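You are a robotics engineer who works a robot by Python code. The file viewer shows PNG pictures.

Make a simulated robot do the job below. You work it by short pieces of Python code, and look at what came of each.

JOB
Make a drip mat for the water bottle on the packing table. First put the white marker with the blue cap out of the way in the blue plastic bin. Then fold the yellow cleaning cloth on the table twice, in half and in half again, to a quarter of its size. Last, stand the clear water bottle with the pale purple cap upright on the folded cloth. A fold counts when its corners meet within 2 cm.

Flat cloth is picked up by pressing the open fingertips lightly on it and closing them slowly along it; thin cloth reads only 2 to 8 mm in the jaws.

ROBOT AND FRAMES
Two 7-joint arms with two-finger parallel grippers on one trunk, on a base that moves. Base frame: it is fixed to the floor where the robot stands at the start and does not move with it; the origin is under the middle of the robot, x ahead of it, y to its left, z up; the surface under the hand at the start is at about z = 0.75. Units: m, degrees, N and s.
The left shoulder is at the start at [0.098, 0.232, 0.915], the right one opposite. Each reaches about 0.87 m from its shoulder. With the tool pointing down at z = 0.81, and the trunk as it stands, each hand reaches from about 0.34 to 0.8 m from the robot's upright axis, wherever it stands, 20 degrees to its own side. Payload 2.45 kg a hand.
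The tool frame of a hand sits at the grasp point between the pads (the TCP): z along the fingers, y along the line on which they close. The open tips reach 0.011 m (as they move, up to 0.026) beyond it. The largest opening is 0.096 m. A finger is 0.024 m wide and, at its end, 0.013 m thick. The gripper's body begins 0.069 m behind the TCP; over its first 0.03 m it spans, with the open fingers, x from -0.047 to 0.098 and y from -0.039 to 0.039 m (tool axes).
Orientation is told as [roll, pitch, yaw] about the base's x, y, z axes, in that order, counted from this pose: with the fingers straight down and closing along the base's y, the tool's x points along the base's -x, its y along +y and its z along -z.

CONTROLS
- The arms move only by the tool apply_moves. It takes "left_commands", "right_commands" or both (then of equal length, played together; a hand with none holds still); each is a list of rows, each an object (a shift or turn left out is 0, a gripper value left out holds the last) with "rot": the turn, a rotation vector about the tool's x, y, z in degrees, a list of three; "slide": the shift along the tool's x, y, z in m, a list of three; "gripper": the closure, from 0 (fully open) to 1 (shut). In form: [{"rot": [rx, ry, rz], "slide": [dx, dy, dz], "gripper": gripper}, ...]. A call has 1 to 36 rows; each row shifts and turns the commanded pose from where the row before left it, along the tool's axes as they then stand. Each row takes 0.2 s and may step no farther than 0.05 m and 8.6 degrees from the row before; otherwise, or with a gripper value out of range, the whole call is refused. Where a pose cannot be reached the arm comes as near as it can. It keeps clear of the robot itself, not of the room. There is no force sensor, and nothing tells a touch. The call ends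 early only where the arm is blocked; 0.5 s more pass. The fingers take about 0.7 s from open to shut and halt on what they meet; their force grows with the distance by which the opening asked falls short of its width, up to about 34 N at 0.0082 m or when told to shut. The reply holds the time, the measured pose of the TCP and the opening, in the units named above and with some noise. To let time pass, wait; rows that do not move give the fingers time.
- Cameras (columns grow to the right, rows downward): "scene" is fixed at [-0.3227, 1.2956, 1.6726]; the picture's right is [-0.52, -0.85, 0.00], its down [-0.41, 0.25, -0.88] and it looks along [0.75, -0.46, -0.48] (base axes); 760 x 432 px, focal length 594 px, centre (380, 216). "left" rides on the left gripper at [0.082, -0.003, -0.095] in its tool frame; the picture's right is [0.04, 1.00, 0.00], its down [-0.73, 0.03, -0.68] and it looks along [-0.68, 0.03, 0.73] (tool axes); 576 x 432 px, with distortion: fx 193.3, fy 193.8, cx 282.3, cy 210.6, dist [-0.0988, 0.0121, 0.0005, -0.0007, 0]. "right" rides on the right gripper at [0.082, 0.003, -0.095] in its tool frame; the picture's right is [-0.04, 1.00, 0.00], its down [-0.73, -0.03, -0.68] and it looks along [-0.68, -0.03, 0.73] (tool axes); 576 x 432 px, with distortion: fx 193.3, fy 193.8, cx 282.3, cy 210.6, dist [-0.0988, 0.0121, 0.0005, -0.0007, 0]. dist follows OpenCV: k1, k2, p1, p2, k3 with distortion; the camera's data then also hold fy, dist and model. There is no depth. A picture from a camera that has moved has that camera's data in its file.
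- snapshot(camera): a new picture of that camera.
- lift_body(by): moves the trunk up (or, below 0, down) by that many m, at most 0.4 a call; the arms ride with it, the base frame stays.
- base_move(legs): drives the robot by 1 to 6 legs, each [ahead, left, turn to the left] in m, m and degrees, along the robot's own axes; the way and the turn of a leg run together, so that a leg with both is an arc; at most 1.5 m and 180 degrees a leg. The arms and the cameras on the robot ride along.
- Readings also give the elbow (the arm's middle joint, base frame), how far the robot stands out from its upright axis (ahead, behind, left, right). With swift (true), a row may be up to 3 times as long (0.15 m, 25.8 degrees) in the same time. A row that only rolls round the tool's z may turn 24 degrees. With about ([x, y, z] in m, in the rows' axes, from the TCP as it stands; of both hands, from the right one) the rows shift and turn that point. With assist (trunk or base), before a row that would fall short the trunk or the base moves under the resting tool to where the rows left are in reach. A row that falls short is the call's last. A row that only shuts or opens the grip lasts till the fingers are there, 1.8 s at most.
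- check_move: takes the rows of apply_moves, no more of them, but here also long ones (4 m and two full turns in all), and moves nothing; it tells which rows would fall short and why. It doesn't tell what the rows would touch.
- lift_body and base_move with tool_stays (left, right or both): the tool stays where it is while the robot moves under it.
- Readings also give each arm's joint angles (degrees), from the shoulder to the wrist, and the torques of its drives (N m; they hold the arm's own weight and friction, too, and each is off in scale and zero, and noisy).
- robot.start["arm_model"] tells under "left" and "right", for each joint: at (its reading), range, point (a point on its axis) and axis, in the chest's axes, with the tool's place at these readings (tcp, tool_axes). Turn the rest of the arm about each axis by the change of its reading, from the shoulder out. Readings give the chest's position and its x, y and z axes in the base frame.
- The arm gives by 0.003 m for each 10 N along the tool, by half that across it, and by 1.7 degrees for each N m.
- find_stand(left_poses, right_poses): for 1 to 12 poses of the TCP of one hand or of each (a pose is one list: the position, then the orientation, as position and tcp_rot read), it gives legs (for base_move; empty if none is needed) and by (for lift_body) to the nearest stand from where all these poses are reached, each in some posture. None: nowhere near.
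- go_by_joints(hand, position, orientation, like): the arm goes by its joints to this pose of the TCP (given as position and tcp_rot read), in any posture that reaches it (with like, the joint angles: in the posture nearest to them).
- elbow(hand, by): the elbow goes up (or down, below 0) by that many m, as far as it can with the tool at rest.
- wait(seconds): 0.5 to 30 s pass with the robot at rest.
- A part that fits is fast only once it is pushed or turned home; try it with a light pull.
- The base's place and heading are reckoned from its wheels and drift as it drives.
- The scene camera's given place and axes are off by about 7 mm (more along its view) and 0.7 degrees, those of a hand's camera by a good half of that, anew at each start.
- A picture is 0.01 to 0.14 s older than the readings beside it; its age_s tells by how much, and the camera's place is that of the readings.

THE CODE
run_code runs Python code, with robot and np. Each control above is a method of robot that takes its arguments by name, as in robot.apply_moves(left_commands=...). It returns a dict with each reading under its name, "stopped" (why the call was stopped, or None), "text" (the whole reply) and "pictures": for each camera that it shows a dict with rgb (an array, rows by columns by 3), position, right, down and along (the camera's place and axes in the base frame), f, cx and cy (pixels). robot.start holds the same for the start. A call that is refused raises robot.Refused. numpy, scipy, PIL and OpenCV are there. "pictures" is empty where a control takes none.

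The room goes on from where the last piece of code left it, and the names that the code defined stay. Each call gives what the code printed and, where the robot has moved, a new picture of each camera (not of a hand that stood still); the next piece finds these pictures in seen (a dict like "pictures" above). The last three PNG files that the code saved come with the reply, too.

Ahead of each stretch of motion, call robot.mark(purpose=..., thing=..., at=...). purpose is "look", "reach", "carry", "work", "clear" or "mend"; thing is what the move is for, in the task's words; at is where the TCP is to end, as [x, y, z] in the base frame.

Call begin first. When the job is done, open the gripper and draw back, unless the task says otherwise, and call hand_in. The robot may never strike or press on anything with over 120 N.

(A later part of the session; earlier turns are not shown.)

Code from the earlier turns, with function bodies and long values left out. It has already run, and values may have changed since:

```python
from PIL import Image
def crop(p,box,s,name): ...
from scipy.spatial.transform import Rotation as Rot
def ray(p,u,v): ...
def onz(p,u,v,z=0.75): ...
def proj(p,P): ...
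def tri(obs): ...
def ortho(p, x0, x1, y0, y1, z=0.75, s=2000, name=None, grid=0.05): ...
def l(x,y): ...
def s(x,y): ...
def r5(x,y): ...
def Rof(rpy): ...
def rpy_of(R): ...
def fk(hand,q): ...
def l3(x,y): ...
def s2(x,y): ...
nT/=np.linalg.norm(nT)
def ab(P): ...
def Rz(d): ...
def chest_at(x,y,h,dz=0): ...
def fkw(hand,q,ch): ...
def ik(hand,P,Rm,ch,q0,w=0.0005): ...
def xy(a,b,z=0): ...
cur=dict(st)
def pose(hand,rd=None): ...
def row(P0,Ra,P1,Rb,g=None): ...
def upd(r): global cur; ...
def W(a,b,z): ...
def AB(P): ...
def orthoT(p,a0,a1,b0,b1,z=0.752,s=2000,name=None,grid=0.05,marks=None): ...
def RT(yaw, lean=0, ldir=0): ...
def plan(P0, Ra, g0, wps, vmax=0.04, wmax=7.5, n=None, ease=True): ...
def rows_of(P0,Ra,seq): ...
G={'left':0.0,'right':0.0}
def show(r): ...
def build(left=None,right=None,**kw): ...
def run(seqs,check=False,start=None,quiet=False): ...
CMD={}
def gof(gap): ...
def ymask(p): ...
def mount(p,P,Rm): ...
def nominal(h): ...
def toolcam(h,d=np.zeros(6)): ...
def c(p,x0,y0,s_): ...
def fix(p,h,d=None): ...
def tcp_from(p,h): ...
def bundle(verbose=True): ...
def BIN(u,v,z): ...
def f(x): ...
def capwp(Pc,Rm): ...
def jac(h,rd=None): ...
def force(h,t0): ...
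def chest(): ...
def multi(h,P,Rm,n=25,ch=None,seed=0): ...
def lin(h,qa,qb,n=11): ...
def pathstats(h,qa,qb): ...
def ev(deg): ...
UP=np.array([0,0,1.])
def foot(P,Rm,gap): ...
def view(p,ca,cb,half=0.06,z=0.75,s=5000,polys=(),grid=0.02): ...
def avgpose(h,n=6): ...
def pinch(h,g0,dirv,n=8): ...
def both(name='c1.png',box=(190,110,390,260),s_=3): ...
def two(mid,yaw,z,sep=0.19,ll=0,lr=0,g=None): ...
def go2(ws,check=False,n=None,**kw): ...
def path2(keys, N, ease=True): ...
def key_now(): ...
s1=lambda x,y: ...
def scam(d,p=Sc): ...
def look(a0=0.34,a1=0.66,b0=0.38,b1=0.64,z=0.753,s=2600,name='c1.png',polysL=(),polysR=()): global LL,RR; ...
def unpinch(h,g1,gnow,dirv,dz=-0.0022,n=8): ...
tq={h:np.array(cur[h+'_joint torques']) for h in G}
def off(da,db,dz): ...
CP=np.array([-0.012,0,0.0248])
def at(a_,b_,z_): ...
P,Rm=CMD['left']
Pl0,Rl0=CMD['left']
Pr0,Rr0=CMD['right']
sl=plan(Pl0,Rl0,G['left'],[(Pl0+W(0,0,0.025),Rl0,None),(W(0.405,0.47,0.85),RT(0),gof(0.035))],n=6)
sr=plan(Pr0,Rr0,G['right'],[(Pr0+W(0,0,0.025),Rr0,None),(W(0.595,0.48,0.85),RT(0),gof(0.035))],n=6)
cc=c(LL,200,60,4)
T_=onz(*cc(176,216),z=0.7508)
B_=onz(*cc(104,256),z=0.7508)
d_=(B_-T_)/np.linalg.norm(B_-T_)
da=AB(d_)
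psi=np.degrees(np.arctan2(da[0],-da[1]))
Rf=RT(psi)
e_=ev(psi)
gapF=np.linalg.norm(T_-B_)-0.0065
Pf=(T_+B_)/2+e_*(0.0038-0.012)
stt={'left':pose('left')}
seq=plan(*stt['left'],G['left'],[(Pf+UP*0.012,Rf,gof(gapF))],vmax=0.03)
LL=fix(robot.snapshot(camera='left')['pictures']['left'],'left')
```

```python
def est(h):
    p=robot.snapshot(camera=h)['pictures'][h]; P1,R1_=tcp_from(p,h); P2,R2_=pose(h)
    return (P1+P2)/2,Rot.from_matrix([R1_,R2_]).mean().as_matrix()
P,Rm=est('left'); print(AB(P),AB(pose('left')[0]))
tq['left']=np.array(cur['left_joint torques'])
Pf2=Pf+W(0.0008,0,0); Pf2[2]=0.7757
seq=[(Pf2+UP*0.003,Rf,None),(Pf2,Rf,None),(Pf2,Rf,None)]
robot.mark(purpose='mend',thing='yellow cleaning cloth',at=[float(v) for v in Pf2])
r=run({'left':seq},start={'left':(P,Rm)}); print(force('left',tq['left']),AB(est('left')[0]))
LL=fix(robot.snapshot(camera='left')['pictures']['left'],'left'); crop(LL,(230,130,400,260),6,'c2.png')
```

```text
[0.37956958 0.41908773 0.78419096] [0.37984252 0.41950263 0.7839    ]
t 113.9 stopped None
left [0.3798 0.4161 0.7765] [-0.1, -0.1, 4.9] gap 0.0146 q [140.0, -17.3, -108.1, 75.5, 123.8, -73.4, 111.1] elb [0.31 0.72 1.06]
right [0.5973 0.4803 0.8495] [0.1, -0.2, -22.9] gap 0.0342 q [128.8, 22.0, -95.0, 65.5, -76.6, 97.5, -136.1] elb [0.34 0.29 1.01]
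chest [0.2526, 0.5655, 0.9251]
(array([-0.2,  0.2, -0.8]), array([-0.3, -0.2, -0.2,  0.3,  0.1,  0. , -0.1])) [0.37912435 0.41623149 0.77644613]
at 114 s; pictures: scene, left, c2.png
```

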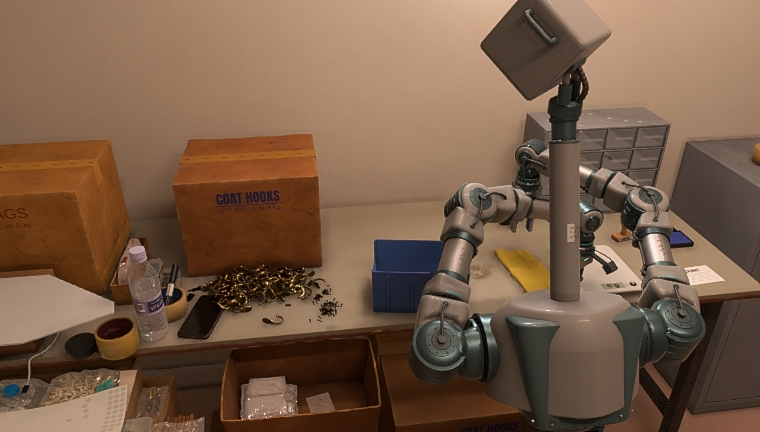

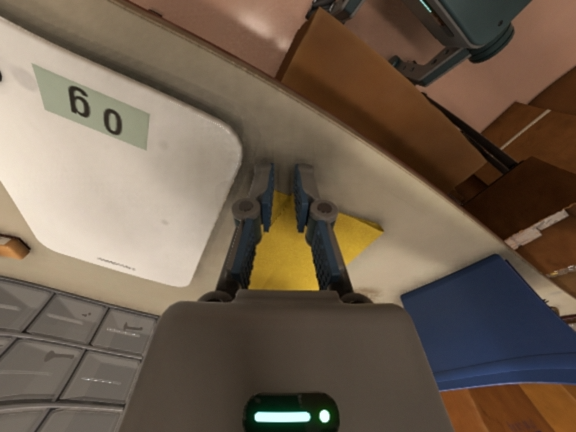

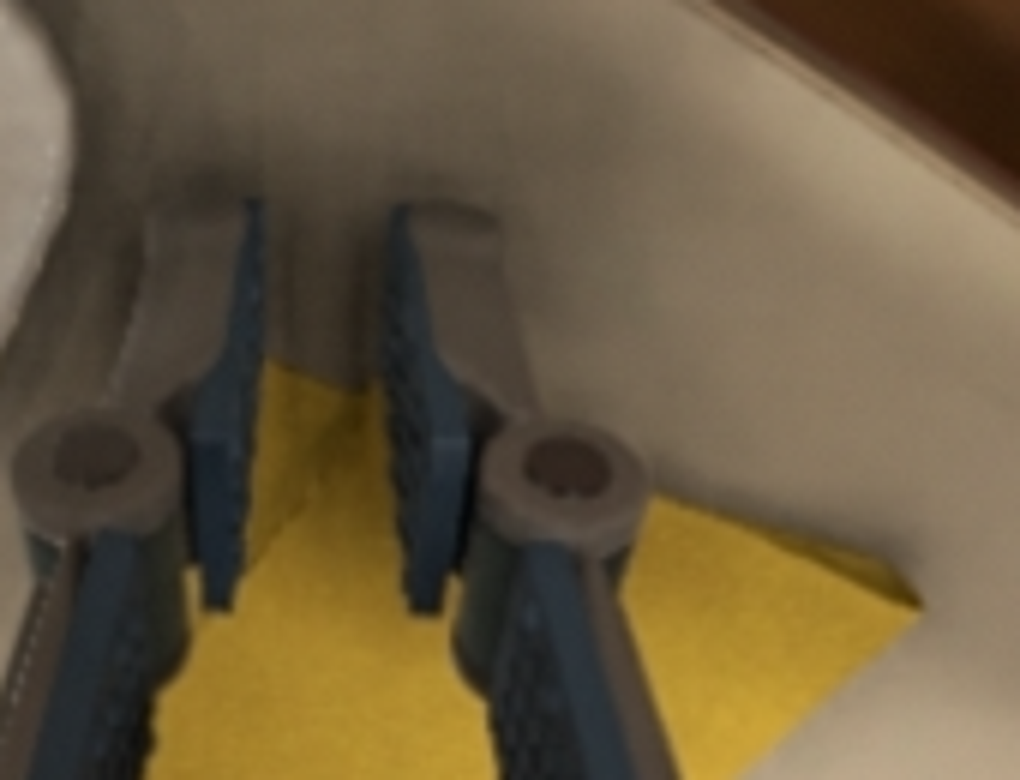

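```python
P,Rm=CMD['left']; P1=P-UP*0.0013
seq=[(P1,Rm,None),(P1,Rm,None)]
for gp in (0.0112,0.008,0.0048,0.0016): seq.append((P1+d_*(gapF-gp)/2,Rm,gof(gp)))
seq+=[seq[-1]]*2
robot.mark(purpose='mend',thing='yellow cleaning cloth',at=[float(v) for v in seq[-1][0]])
r=run({'left':seq},start={'left':(P,Rm)}); print(force('left',tq['left']),AB(est('left')[0]))
look(s=3000,b0=0.37,b1=0.6); crop(LL,(230,130,400,260),6,'c2.png')
```

```text
t 115.5 stopped None
left [0.3819 0.4128 0.7769] [0.1, 0.0, 4.9] gap 0.0 q [139.4, -18.5, -108.0, 73.4, 123.8, -74.2, 110.5] elb [0.31 0.72 1.06]
right [0.5973 0.4802 0.8495] [0.1, -0.2, -22.9] gap 0.0342 q [128.8, 22.0, -95.0, 65.5, -76.6, 97.5, -136.1] elb [0.34 0.29 1.01]
chest [0.2526, 0.5655, 0.925]
(array([-0.2,  0.7, -0.6]), array([-0.1,  0. , -0.4,  0.5, -0. ,  0.2,  0. ])) [0.3819088  0.41154266 0.77620614]
at 116 s; pictures: scene, left, c1.png, c2.png
```

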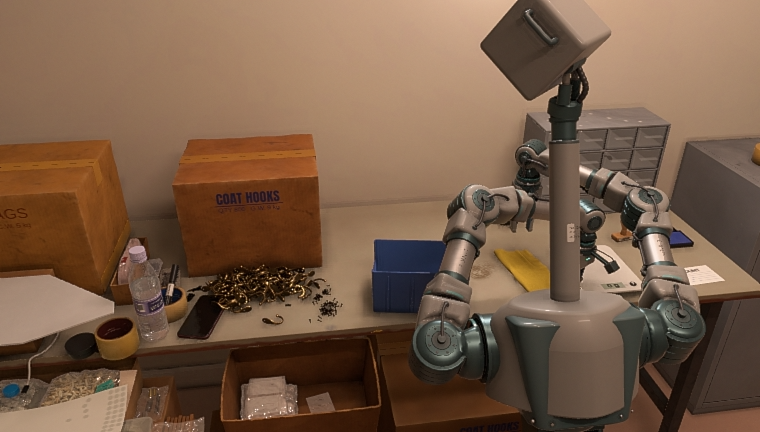

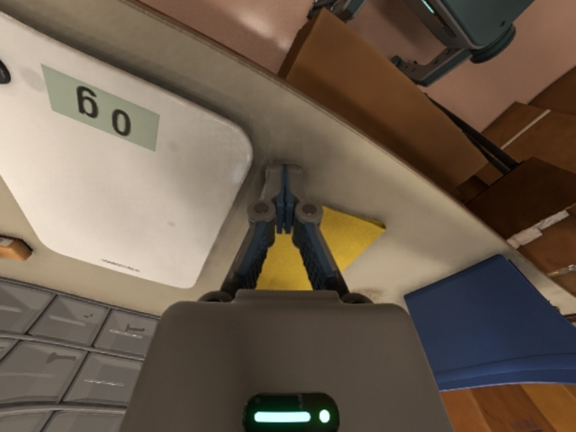

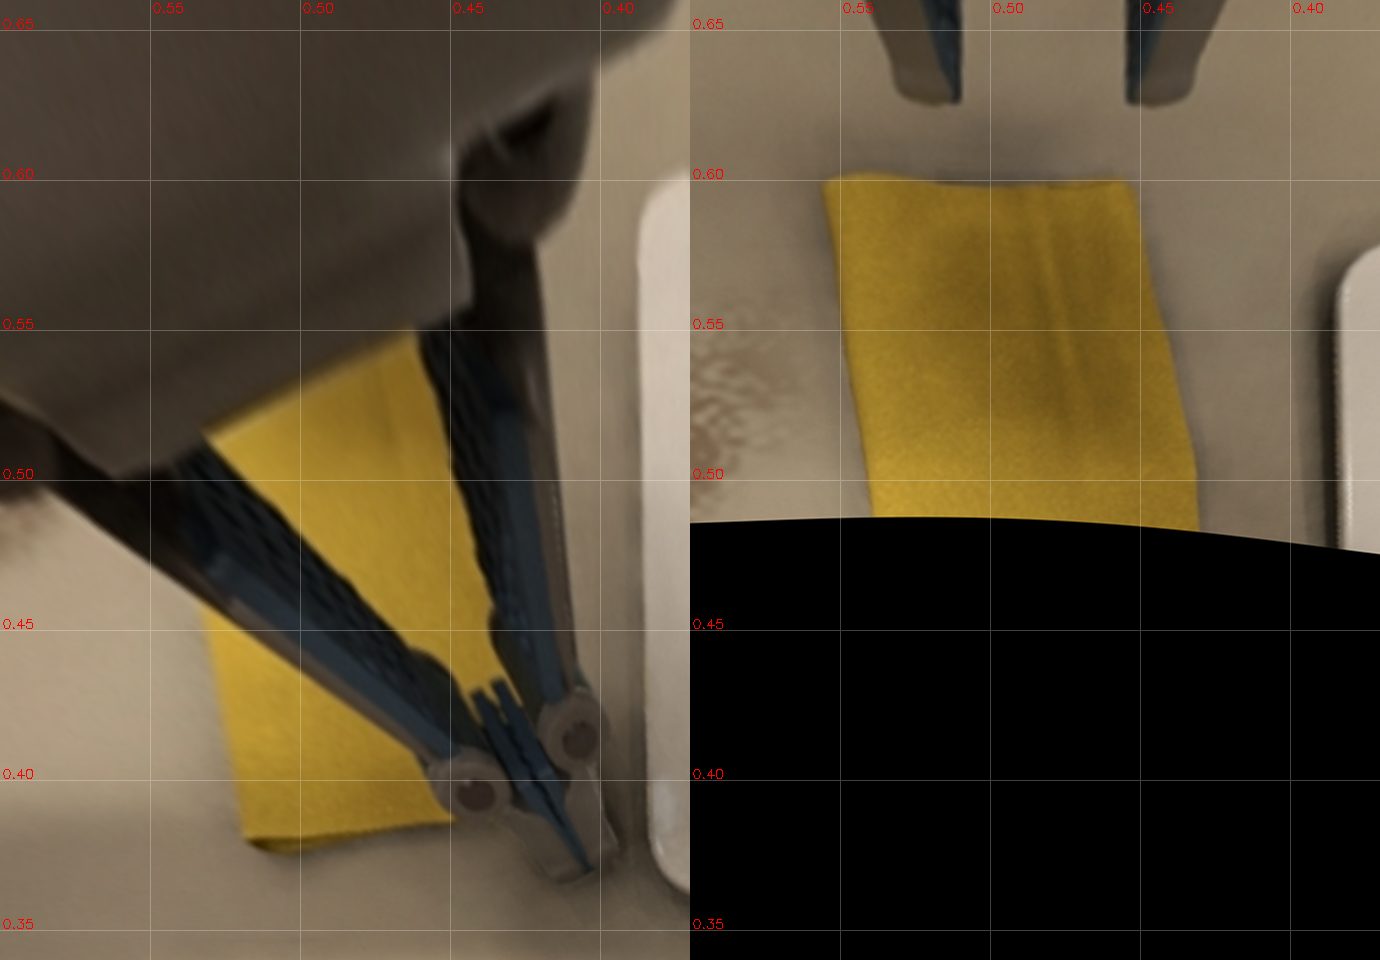

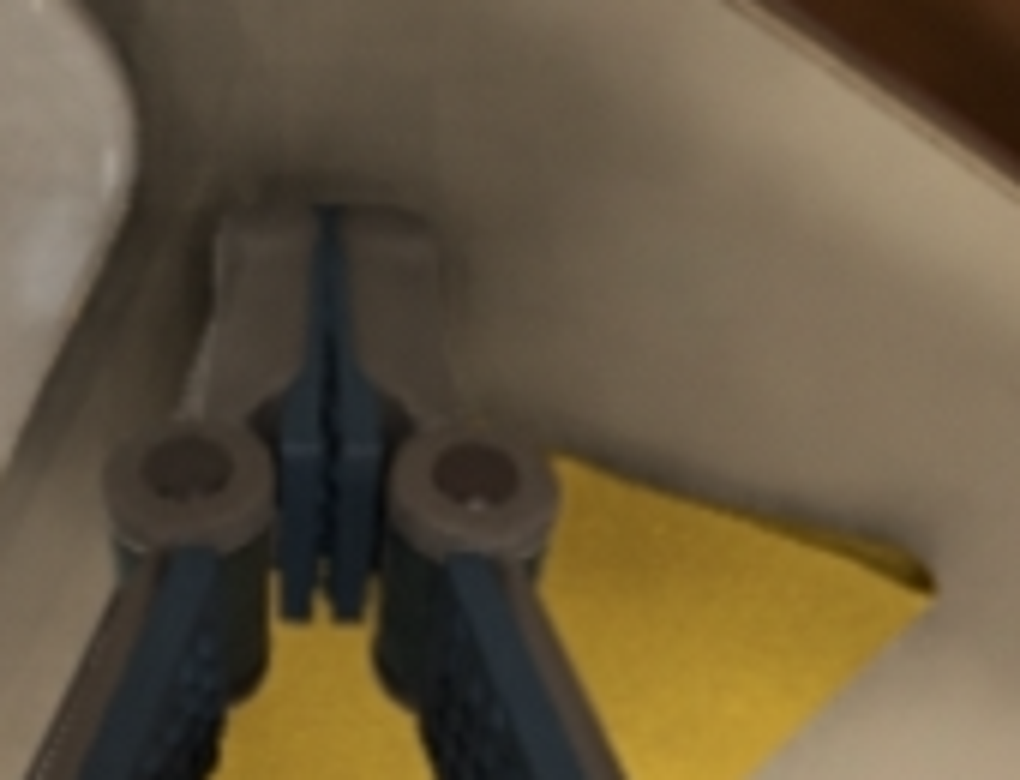

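```python
P,Rm=CMD['left']
seq=[(P+UP*0.004,Rm,None),(P+UP*0.008,Rm,gof(0.008)),(P+UP*0.014,Rm,gof(0.016))]
seq+=plan(seq[-1][0],Rm,gof(0.016),[(W(0.395,0.45,0.83),RT(15),gof(0.04))],n=4)
robot.mark(purpose='clear',thing='yellow cleaning cloth',at=[float(v) for v in seq[-1][0]])
r=run({'left':seq},start={'left':(P,Rm)})
look(s=3000,b0=0.37,b1=0.6); crop(LL,(210,90,380,220),6,'c2.png')
```

```text
t 117.4 stopped None
left [0.3938 0.4511 0.8302] [-0.6, -0.1, -7.5] gap 0.04 q [143.5, -10.6, -103.7, 78.1, 124.4, -78.8, 96.9] elb [0.31 0.76 1.08]
right [0.5974 0.4801 0.8492] [0.1, -0.2, -22.9] gap 0.0342 q [129.2, 22.1, -94.8, 65.6, -76.5, 97.7, -136.0] elb [0.34 0.28 1.01]
chest [0.2538, 0.5651, 0.9223]
at 117 s; pictures: scene, left, c1.png, c2.png
```

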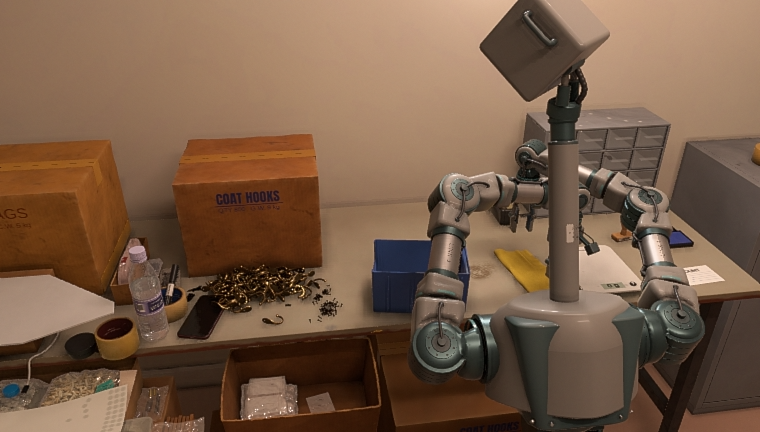

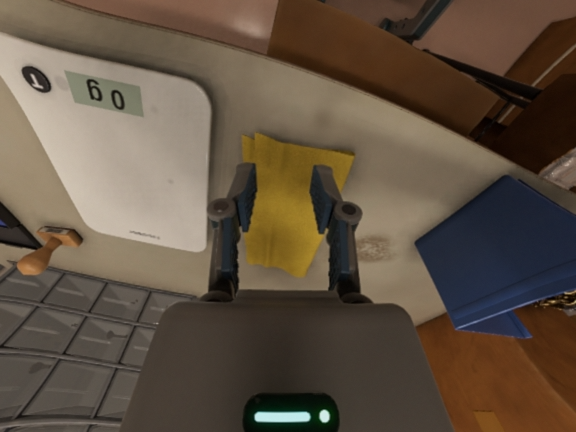

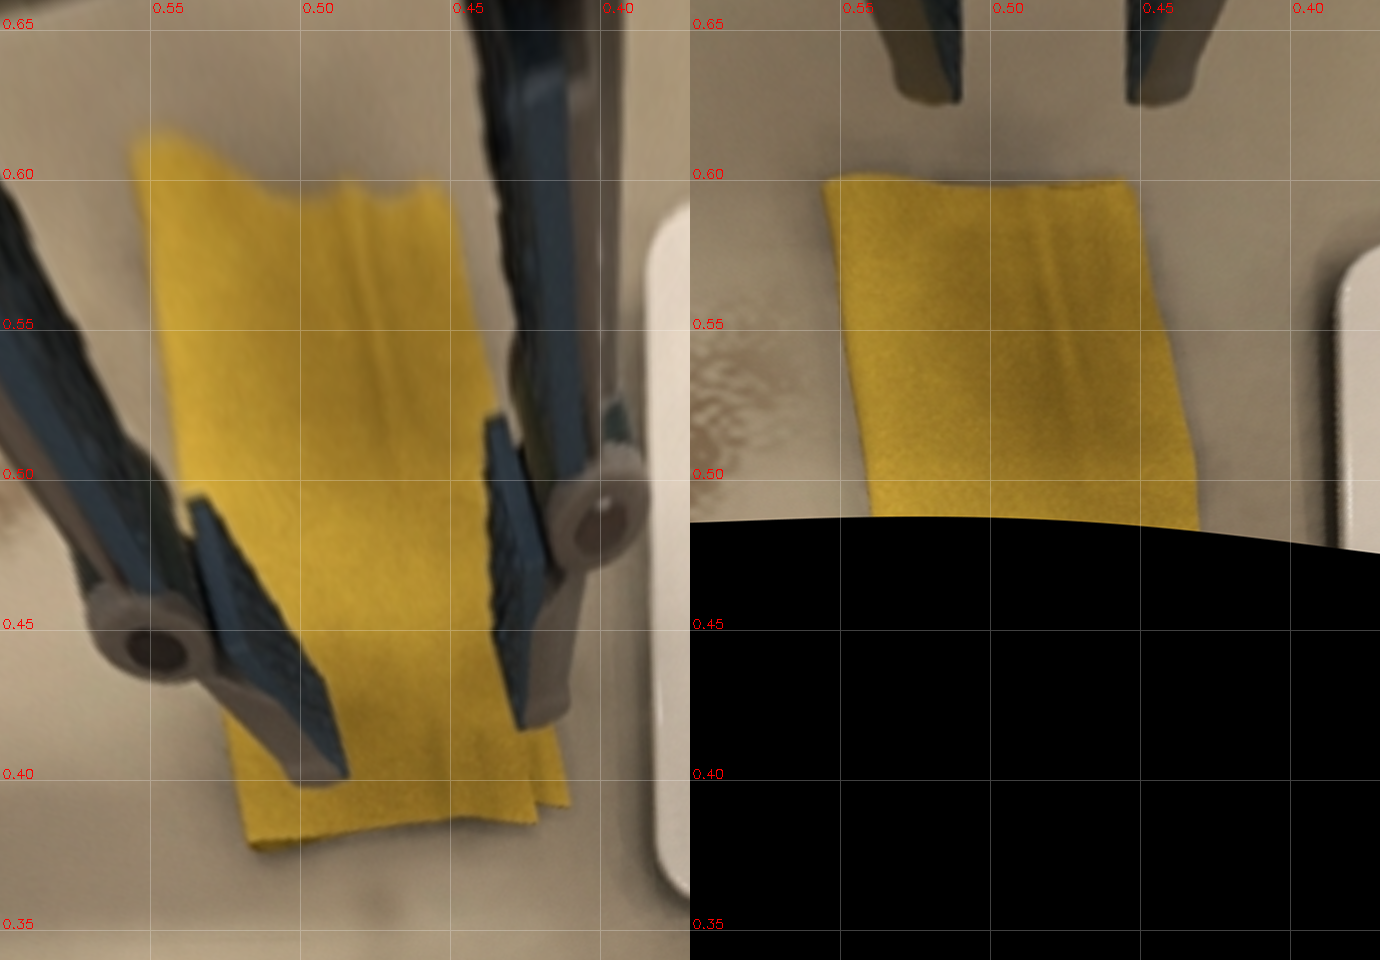

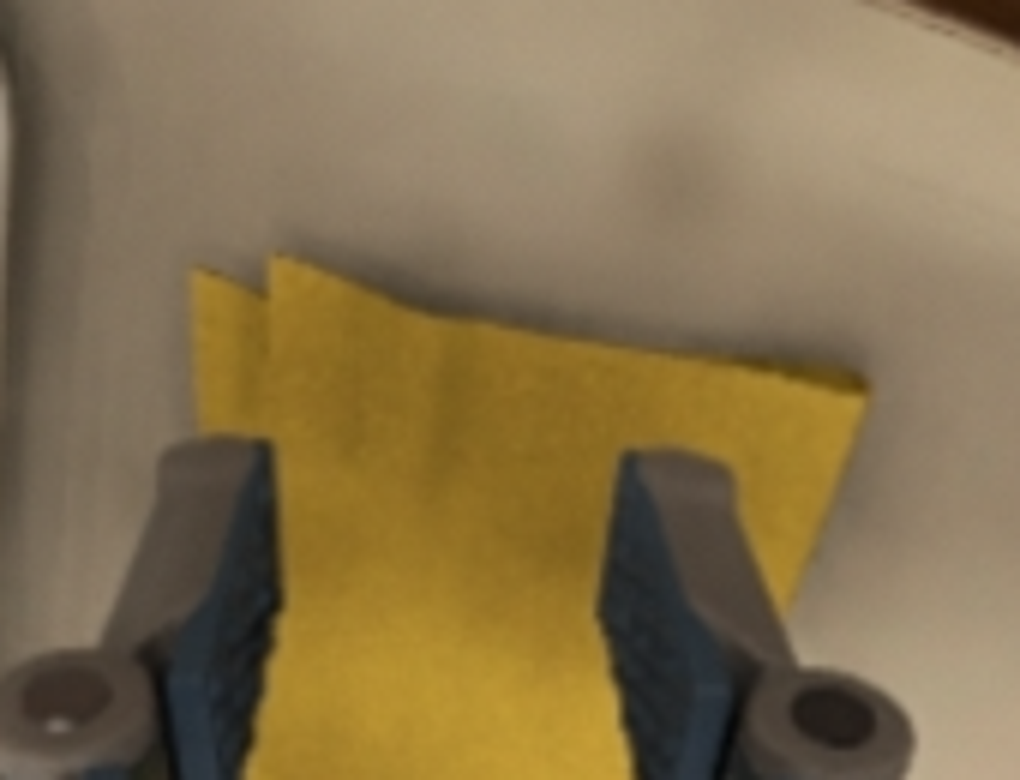

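```python
g0=0.028; R2f=RT(-90.5); P2=W(0.574,0.494,0.7752)
stt={h:est(h) for h in G}
lw=[(W(0.38,0.53,0.93),RT(-10),gof(0.04)),(W(0.42,0.72,0.96),RT(-60),gof(0.04)),(W(0.495,0.828,0.945),RT(-102),gof(0.04))]
sl=plan(*stt['left'],G['left'],lw)
sr=[(stt['right'][0],stt['right'][1],G['right'])]*3
sr+=plan(*stt['right'],G['right'],[(P2+UP*0.028,R2f,gof(g0))],n=len(sl)-3)
sq={'left':sl,'right':sr}
txt=robot.check_move(**{h+'_commands':rows_of(*stt[h],sq[h]) for h in G})['text']; print(len(sl),txt)
if 'every row' in txt:
    robot.mark(purpose='reach',thing='yellow cleaning cloth',at=[float(v) for v in P2])
    r=run(sq,start=stt)
    RR=fix(robot.snapshot(camera='right')['pictures']['right'],'right')
    Image.fromarray(view(RR,0.52,0.49,half=0.13,z=0.752,s=3600,polys=foot(P2,R2f,g0),grid=0.02)).save('c1.png')
```

```text
18 every row is in reach
t 122.2 stopped None
left [0.4965 0.8267 0.9472] [0.0, 0.0, -124.9] gap 0.04 q [143.5, 38.1, -95.1, 86.5, 113.7, -105.5, -51.7] elb [0.28 1.04 1.06]
right [0.5736 0.4935 0.8045] [-0.3, 0.0, -113.5] gap 0.0282 q [130.2, 24.7, -102.0, 75.7, -73.3, 89.8, -40.0] elb [0.34 0.27 1.01]
chest [0.2561, 0.5661, 0.9198]
at 122 s; pictures: scene, right, left, c1.png
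```

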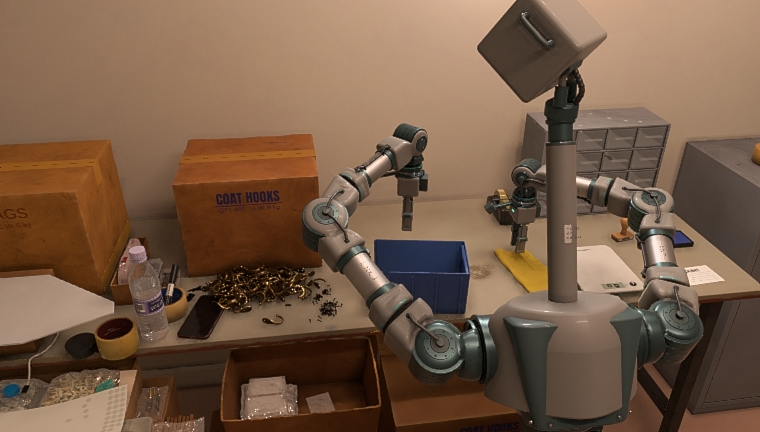

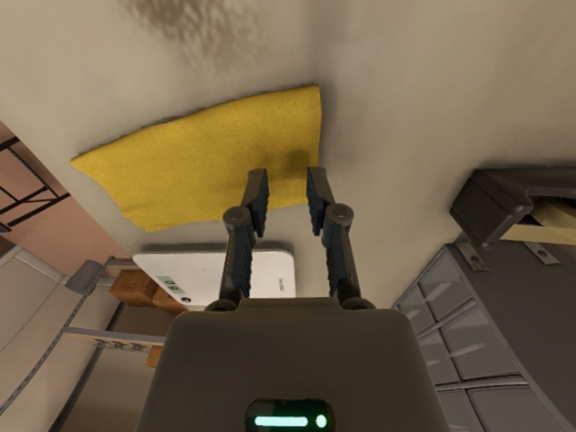

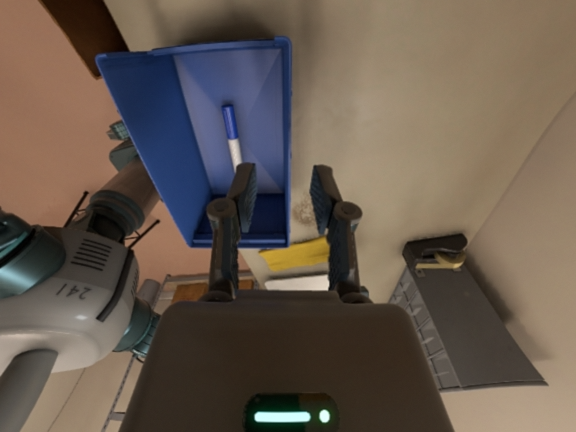

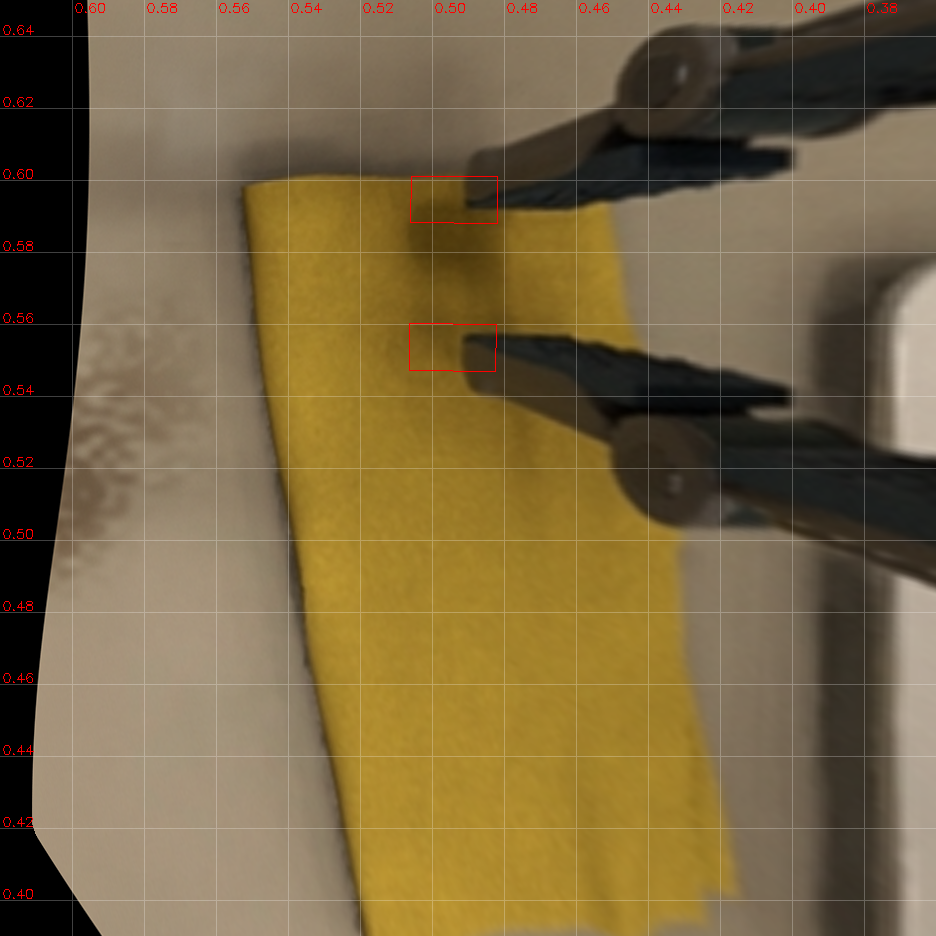

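```python
P,Rm=est('right'); P2=W(0.576,0.494,0.7752); tq['right']=np.array(cur['right_joint torques'])
seq=plan(P,Rm,G['right'],[(P2,R2f,None)],n=5)+[(P2,R2f,None)]
robot.mark(purpose='reach',thing='yellow cleaning cloth',at=[float(v) for v in P2])
r=run({'right':seq},start={'right':(P,Rm)}); F=force('right',tq['right']); print(F,AB(est('right')[0]))
crop(robot.snapshot(camera='right')['pictures']['right'],(200,80,380,250),5,'c1.png')
if F[0][2]<-3.5:
    robot.mark(purpose='work',thing='yellow cleaning cloth',at=[float(v) for v in P2-0.0125*nT])
    r=run({'right':pinch('right',g0,-ev(-0.5),n=7)},start={'right':CMD['right']}); print(force('right',tq['right']))
    crop(robot.snapshot(camera='right')['pictures']['right'],(200,80,380,250),5,'c2.png')
```

```text
t 123.6 stopped None
left [0.4961 0.8269 0.9473] [0.0, 0.0, -124.9] gap 0.04 q [143.1, 38.2, -95.3, 86.5, 113.5, -105.2, -51.8] elb [0.27 1.04 1.06]
right [0.5755 0.4937 0.778 ] [0.3, -0.1, -113.5] gap 0.0282 q [128.3, 24.8, -104.2, 76.7, -74.5, 86.2, -39.6] elb [0.34 0.27 1.  ]
chest [0.2534, 0.567, 0.9216]
(array([ 1.9,  1.4, -8.1]), array([-4.4, -0.6, -1.7,  0.3, -0.1, -0.3,  0.1])) [0.57531577 0.49431344 0.77857905]
t 130.4 stopped None
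left [0.4962 0.8269 0.9474] [0.0, 0.0, -124.9] gap 0.04 q [143.1, 38.1, -95.3, 86.5, 113.5, -105.2, -51.8] elb [0.28 1.04 1.06]
right [0.5627 0.4945 0.779 ] [0.5, 0.1, -113.3] gap 0.0032 q [128.7, 26.5, -104.0, 80.7, -74.8, 85.6, -37.5] elb [0.34 0.26 1.  ]
chest [0.2535, 0.567, 0.9215]
(array([ 0.5,  1.7, -9.2]), array([-5.1, -1.2, -2.3,  0.5,  0.2,  0.2,  0. ]))
at 130 s; pictures: scene, right, c1.png, c2.png
```

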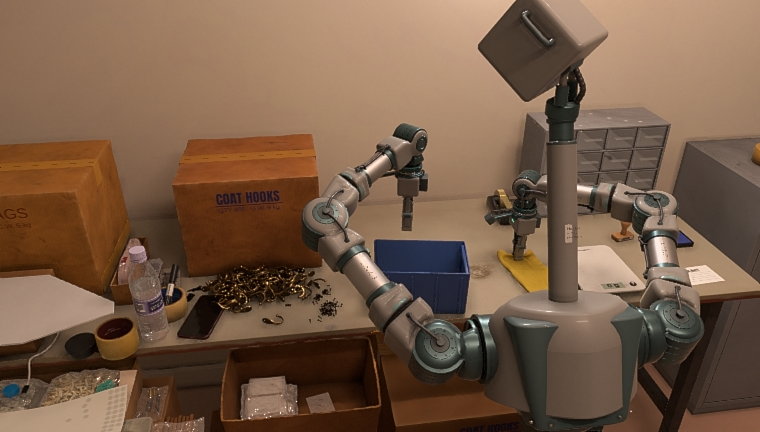

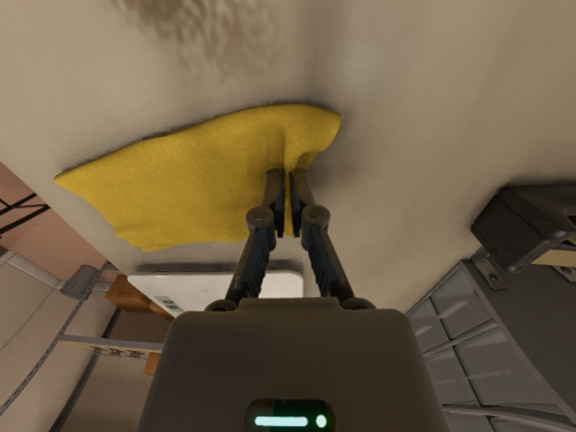

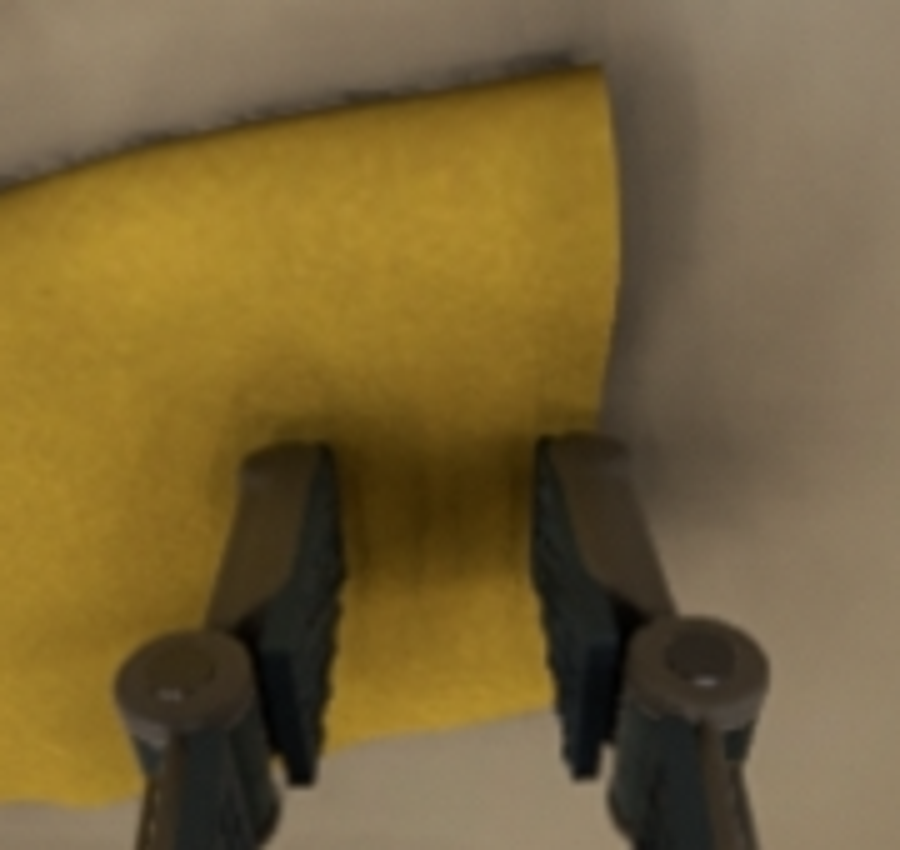

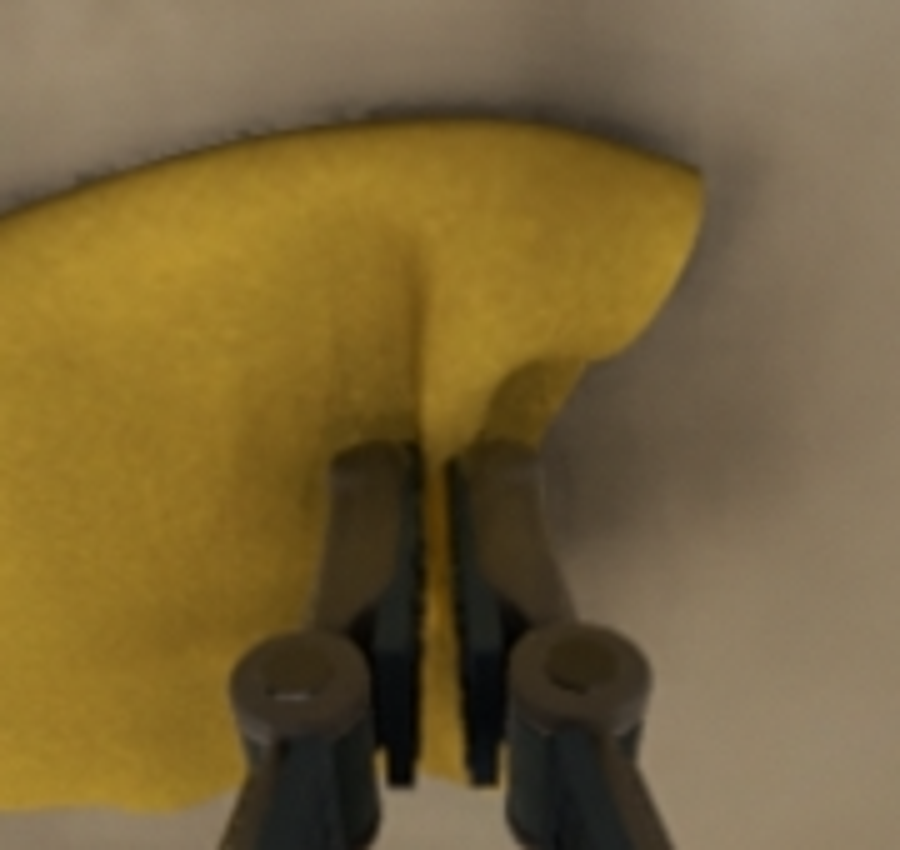

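```python
def tipw(a_,b_,z_,yaw,lean=0,g=None):
    Rm=RT(yaw,lean,yaw+90); return (W(a_,b_,z_)-Rm[:,2]*0.025,Rm,g)
P,Rm=CMD['right']
seq=plan(P,Rm,1.0,[tipw(0.557,0.493,0.778,-90),tipw(0.537,0.488,0.806,-89,5),tipw(0.505,0.481,0.822,-87.5,10)],n=9)
robot.mark(purpose='work',thing='yellow cleaning cloth',at=[float(v) for v in tipw(0.423,0.461,0.76,-84.5)[0]])
r=run({'right':seq},start={'right':(P,Rm)})
crop(robot.snapshot(camera='right')['pictures']['right'],(90,40,400,270),4,'c1.png')
crop(robot.snapshot(camera='scene')['pictures']['scene'],(470,200,570,310),9,'c2.png')
crop(robot.snapshot(camera='left')['pictures']['left'],(240,215,360,295),9,'c3.png')
```

```text
t 132.5 stopped None
left [0.4965 0.8266 0.9474] [0.0, 0.0, -124.9] gap 0.04 q [143.1, 38.1, -95.3, 86.5, 113.6, -105.2, -51.8] elb [0.28 1.04 1.06]
right [0.4996 0.4805 0.846 ] [10.2, 0.0, -110.5] gap 0.0032 q [137.7, 36.8, -100.4, 102.8, -78.3, 85.9, -27.8] elb [0.29 0.21 1.04]
chest [0.2536, 0.5666, 0.9214]
at 133 s; pictures: scene, right, c1.png, c2.png, c3.png
```

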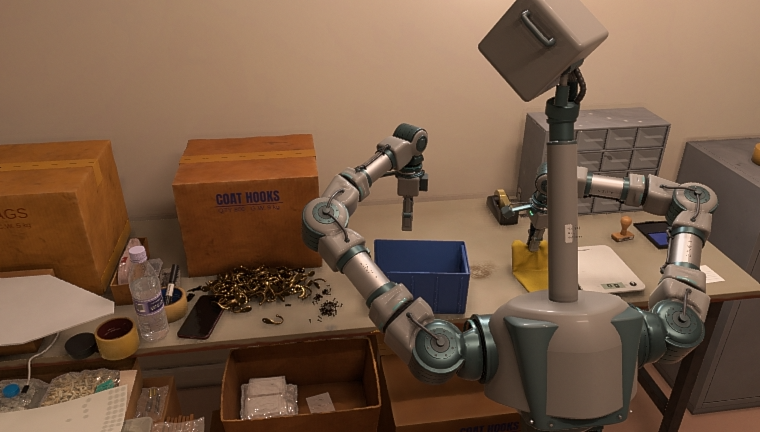

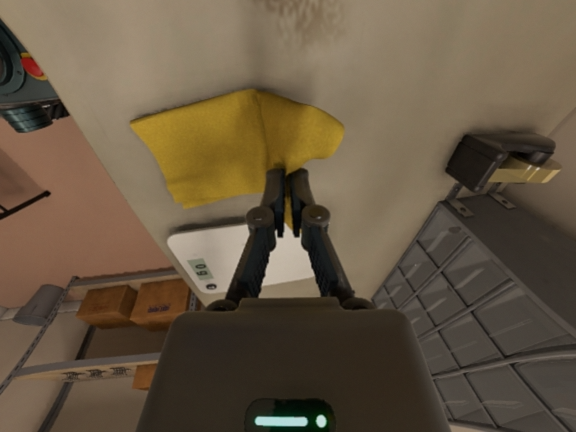

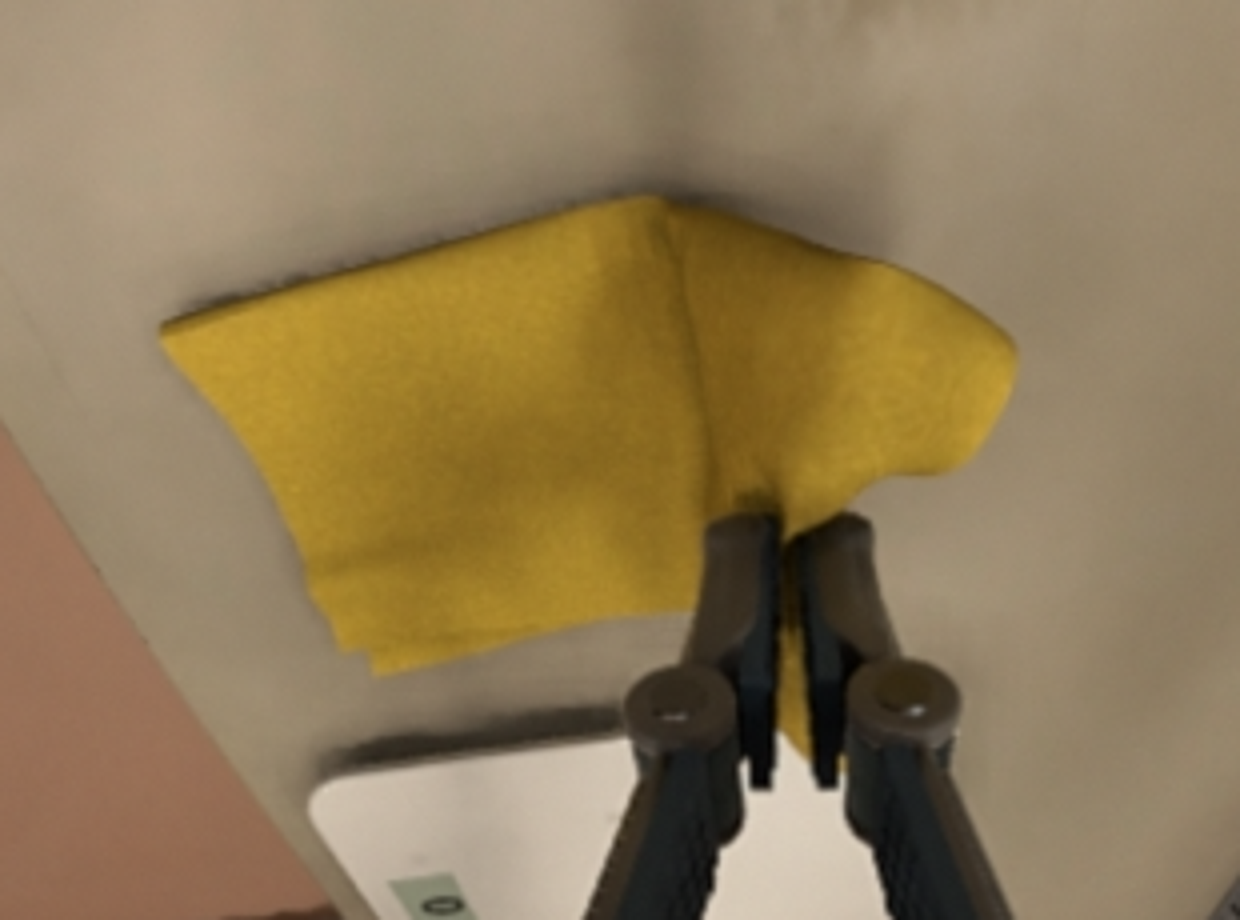

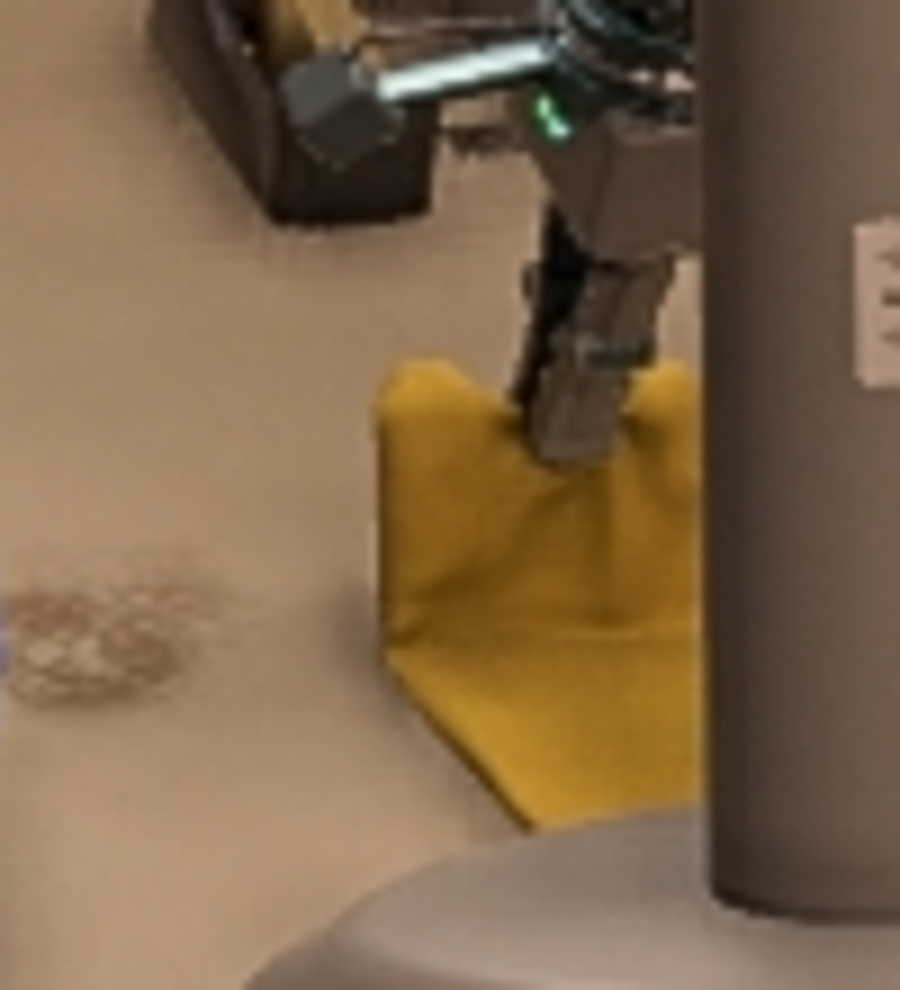

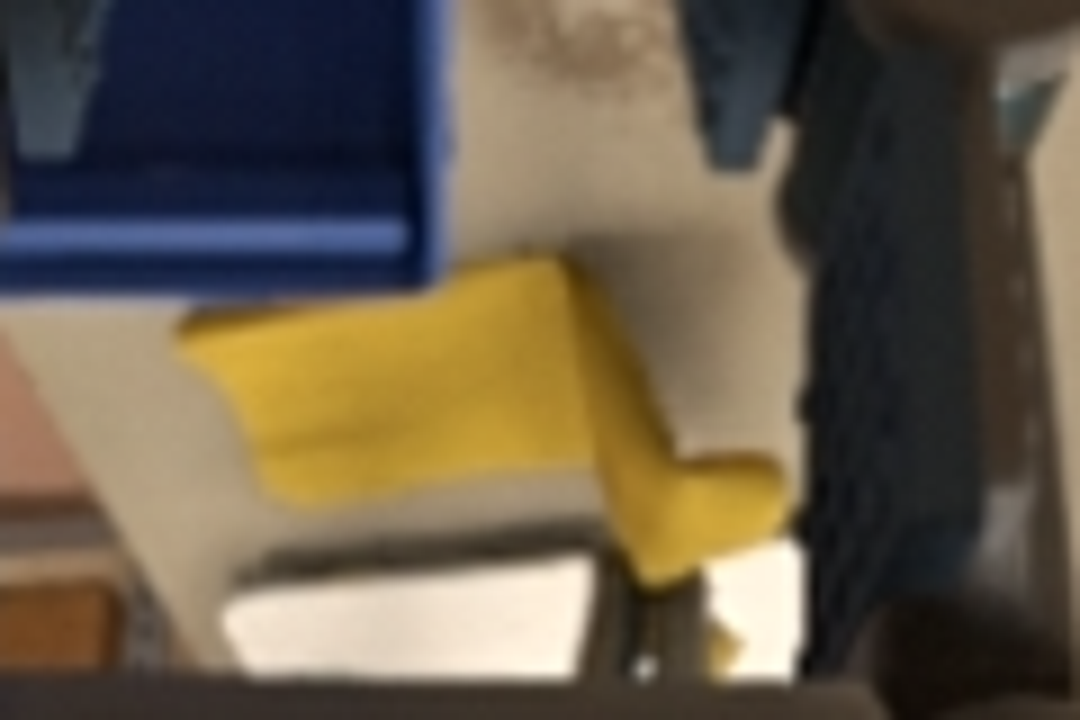

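```python
RR=fix(robot.snapshot(camera='right')['pictures']['right'],'right'); cc=c(RR,90,40,4)
for n_,uv in {'B':(378,676),'T':(342,652),'crease':(160,330),'kink':(668,205)}.items(): print(n_,AB(onz(*cc(*uv),z=0.752 if n_ in 'BT' else 0.755)).round(4))
P,Rm=CMD['right']
for lean in (35,45,55):
    seq=plan(P,Rm,1.0,[tipw(0.468,0.472,0.818,-86,10+(lean-10)*0.4),tipw(0.438,0.464,0.798,-85,10+(lean-10)*0.8),tipw(0.424,0.461,0.772,-84.5,lean)],n=11)
    seq+=plan(seq[-1][0],seq[-1][1],1.0,[tipw(0.375,0.456,0.79,-84.5,lean-20)],n=4)
    print(lean); run({'right':seq},check=True,start={'right':(P,Rm)})
```

```text
B [0.3949 0.4124 0.752 ]
T [0.388  0.4228 0.752 ]
crease [0.3818 0.5162 0.755 ]
kink [0.4921 0.5309 0.755 ]
35
15 rows: every row is in reach
45
15 rows: right hand would fall short: row 10, 11 (row 10: joint 4 at its end (1 is at the shoulder); short by 0.013 m and 3.0 degrees; another posture of the arm reaches the last pose; with assist the robot looks for a place from which the rows are in reach)
55
15 rows: right hand would fall short: row 8, 9, 10, 11 (row 8: joint 4 at its end (1 is at the shoulder); short by 0.004 m and 1.0 degrees; the last pose is in reach with the trunk moved by 0.15 m; with assist the robot looks for a place from which the rows are in reach)
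at 133 s; pictures: scene
```

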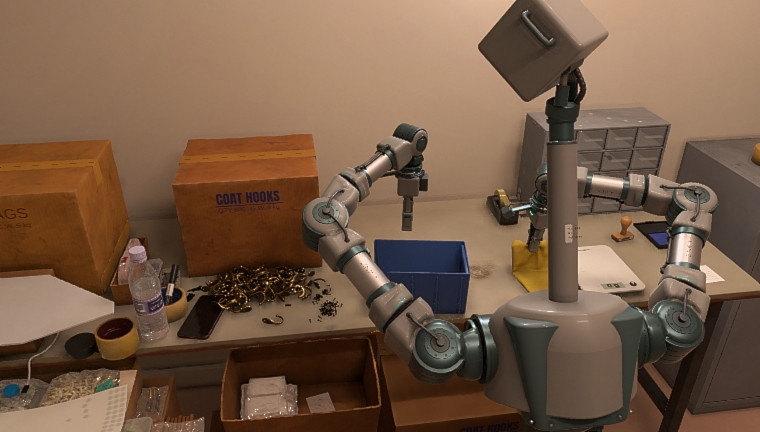

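```python
seq=plan(P,Rm,1.0,[tipw(0.470,0.473,0.818,-86,20),tipw(0.440,0.465,0.797,-85,30),tipw(0.427,0.462,0.769,-84.5,35)],n=12)
robot.mark(purpose='work',thing='yellow cleaning cloth',at=[float(v) for v in seq[-1][0]])
r=run({'right':seq},start={'right':(P,Rm)})
def views():
    global RR,LL
    RR=fix(robot.snapshot(camera='right')['pictures']['right'],'right'); LL=fix(robot.snapshot(camera='left')['pictures']['left'],'left')
    crop(RR,(170,70,420,270),5,'c1.png')
    a_=np.array(Image.fromarray(LL['rgb']).crop((245,220,335,295)).resize((720,600),Image.BICUBIC))
    b_=np.array(Image.fromarray(robot.snapshot(camera='scene')['pictures']['scene']['rgb']).crop((490,235,565,310)).resize((600,600),Image.BICUBIC))
    Image.fromarray(np.hstack([a_,b_])).save('c2.png')
    orthoT(RR,0.34,0.54,0.37,0.58,z=0.755,s=4500,grid=0.02,name='c3.png')
views()
```

```text
t 135.3 stopped None
left [0.4965 0.8262 0.9474] [0.0, 0.1, -124.9] gap 0.04 q [143.4, 38.1, -95.1, 86.3, 113.6, -105.5, -51.8] elb [0.28 1.04 1.06]
right [0.4116 0.4603 0.7897] [35.0, -0.1, -107.3] gap 0.0032 q [139.0, 51.4, -107.5, 142.4, -112.9, 76.9, -0.6] elb [0.24 0.14 1.01]
chest [0.2546, 0.5662, 0.9208]
at 135 s; pictures: scene, right, c1.png, c2.png, c3.png
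```

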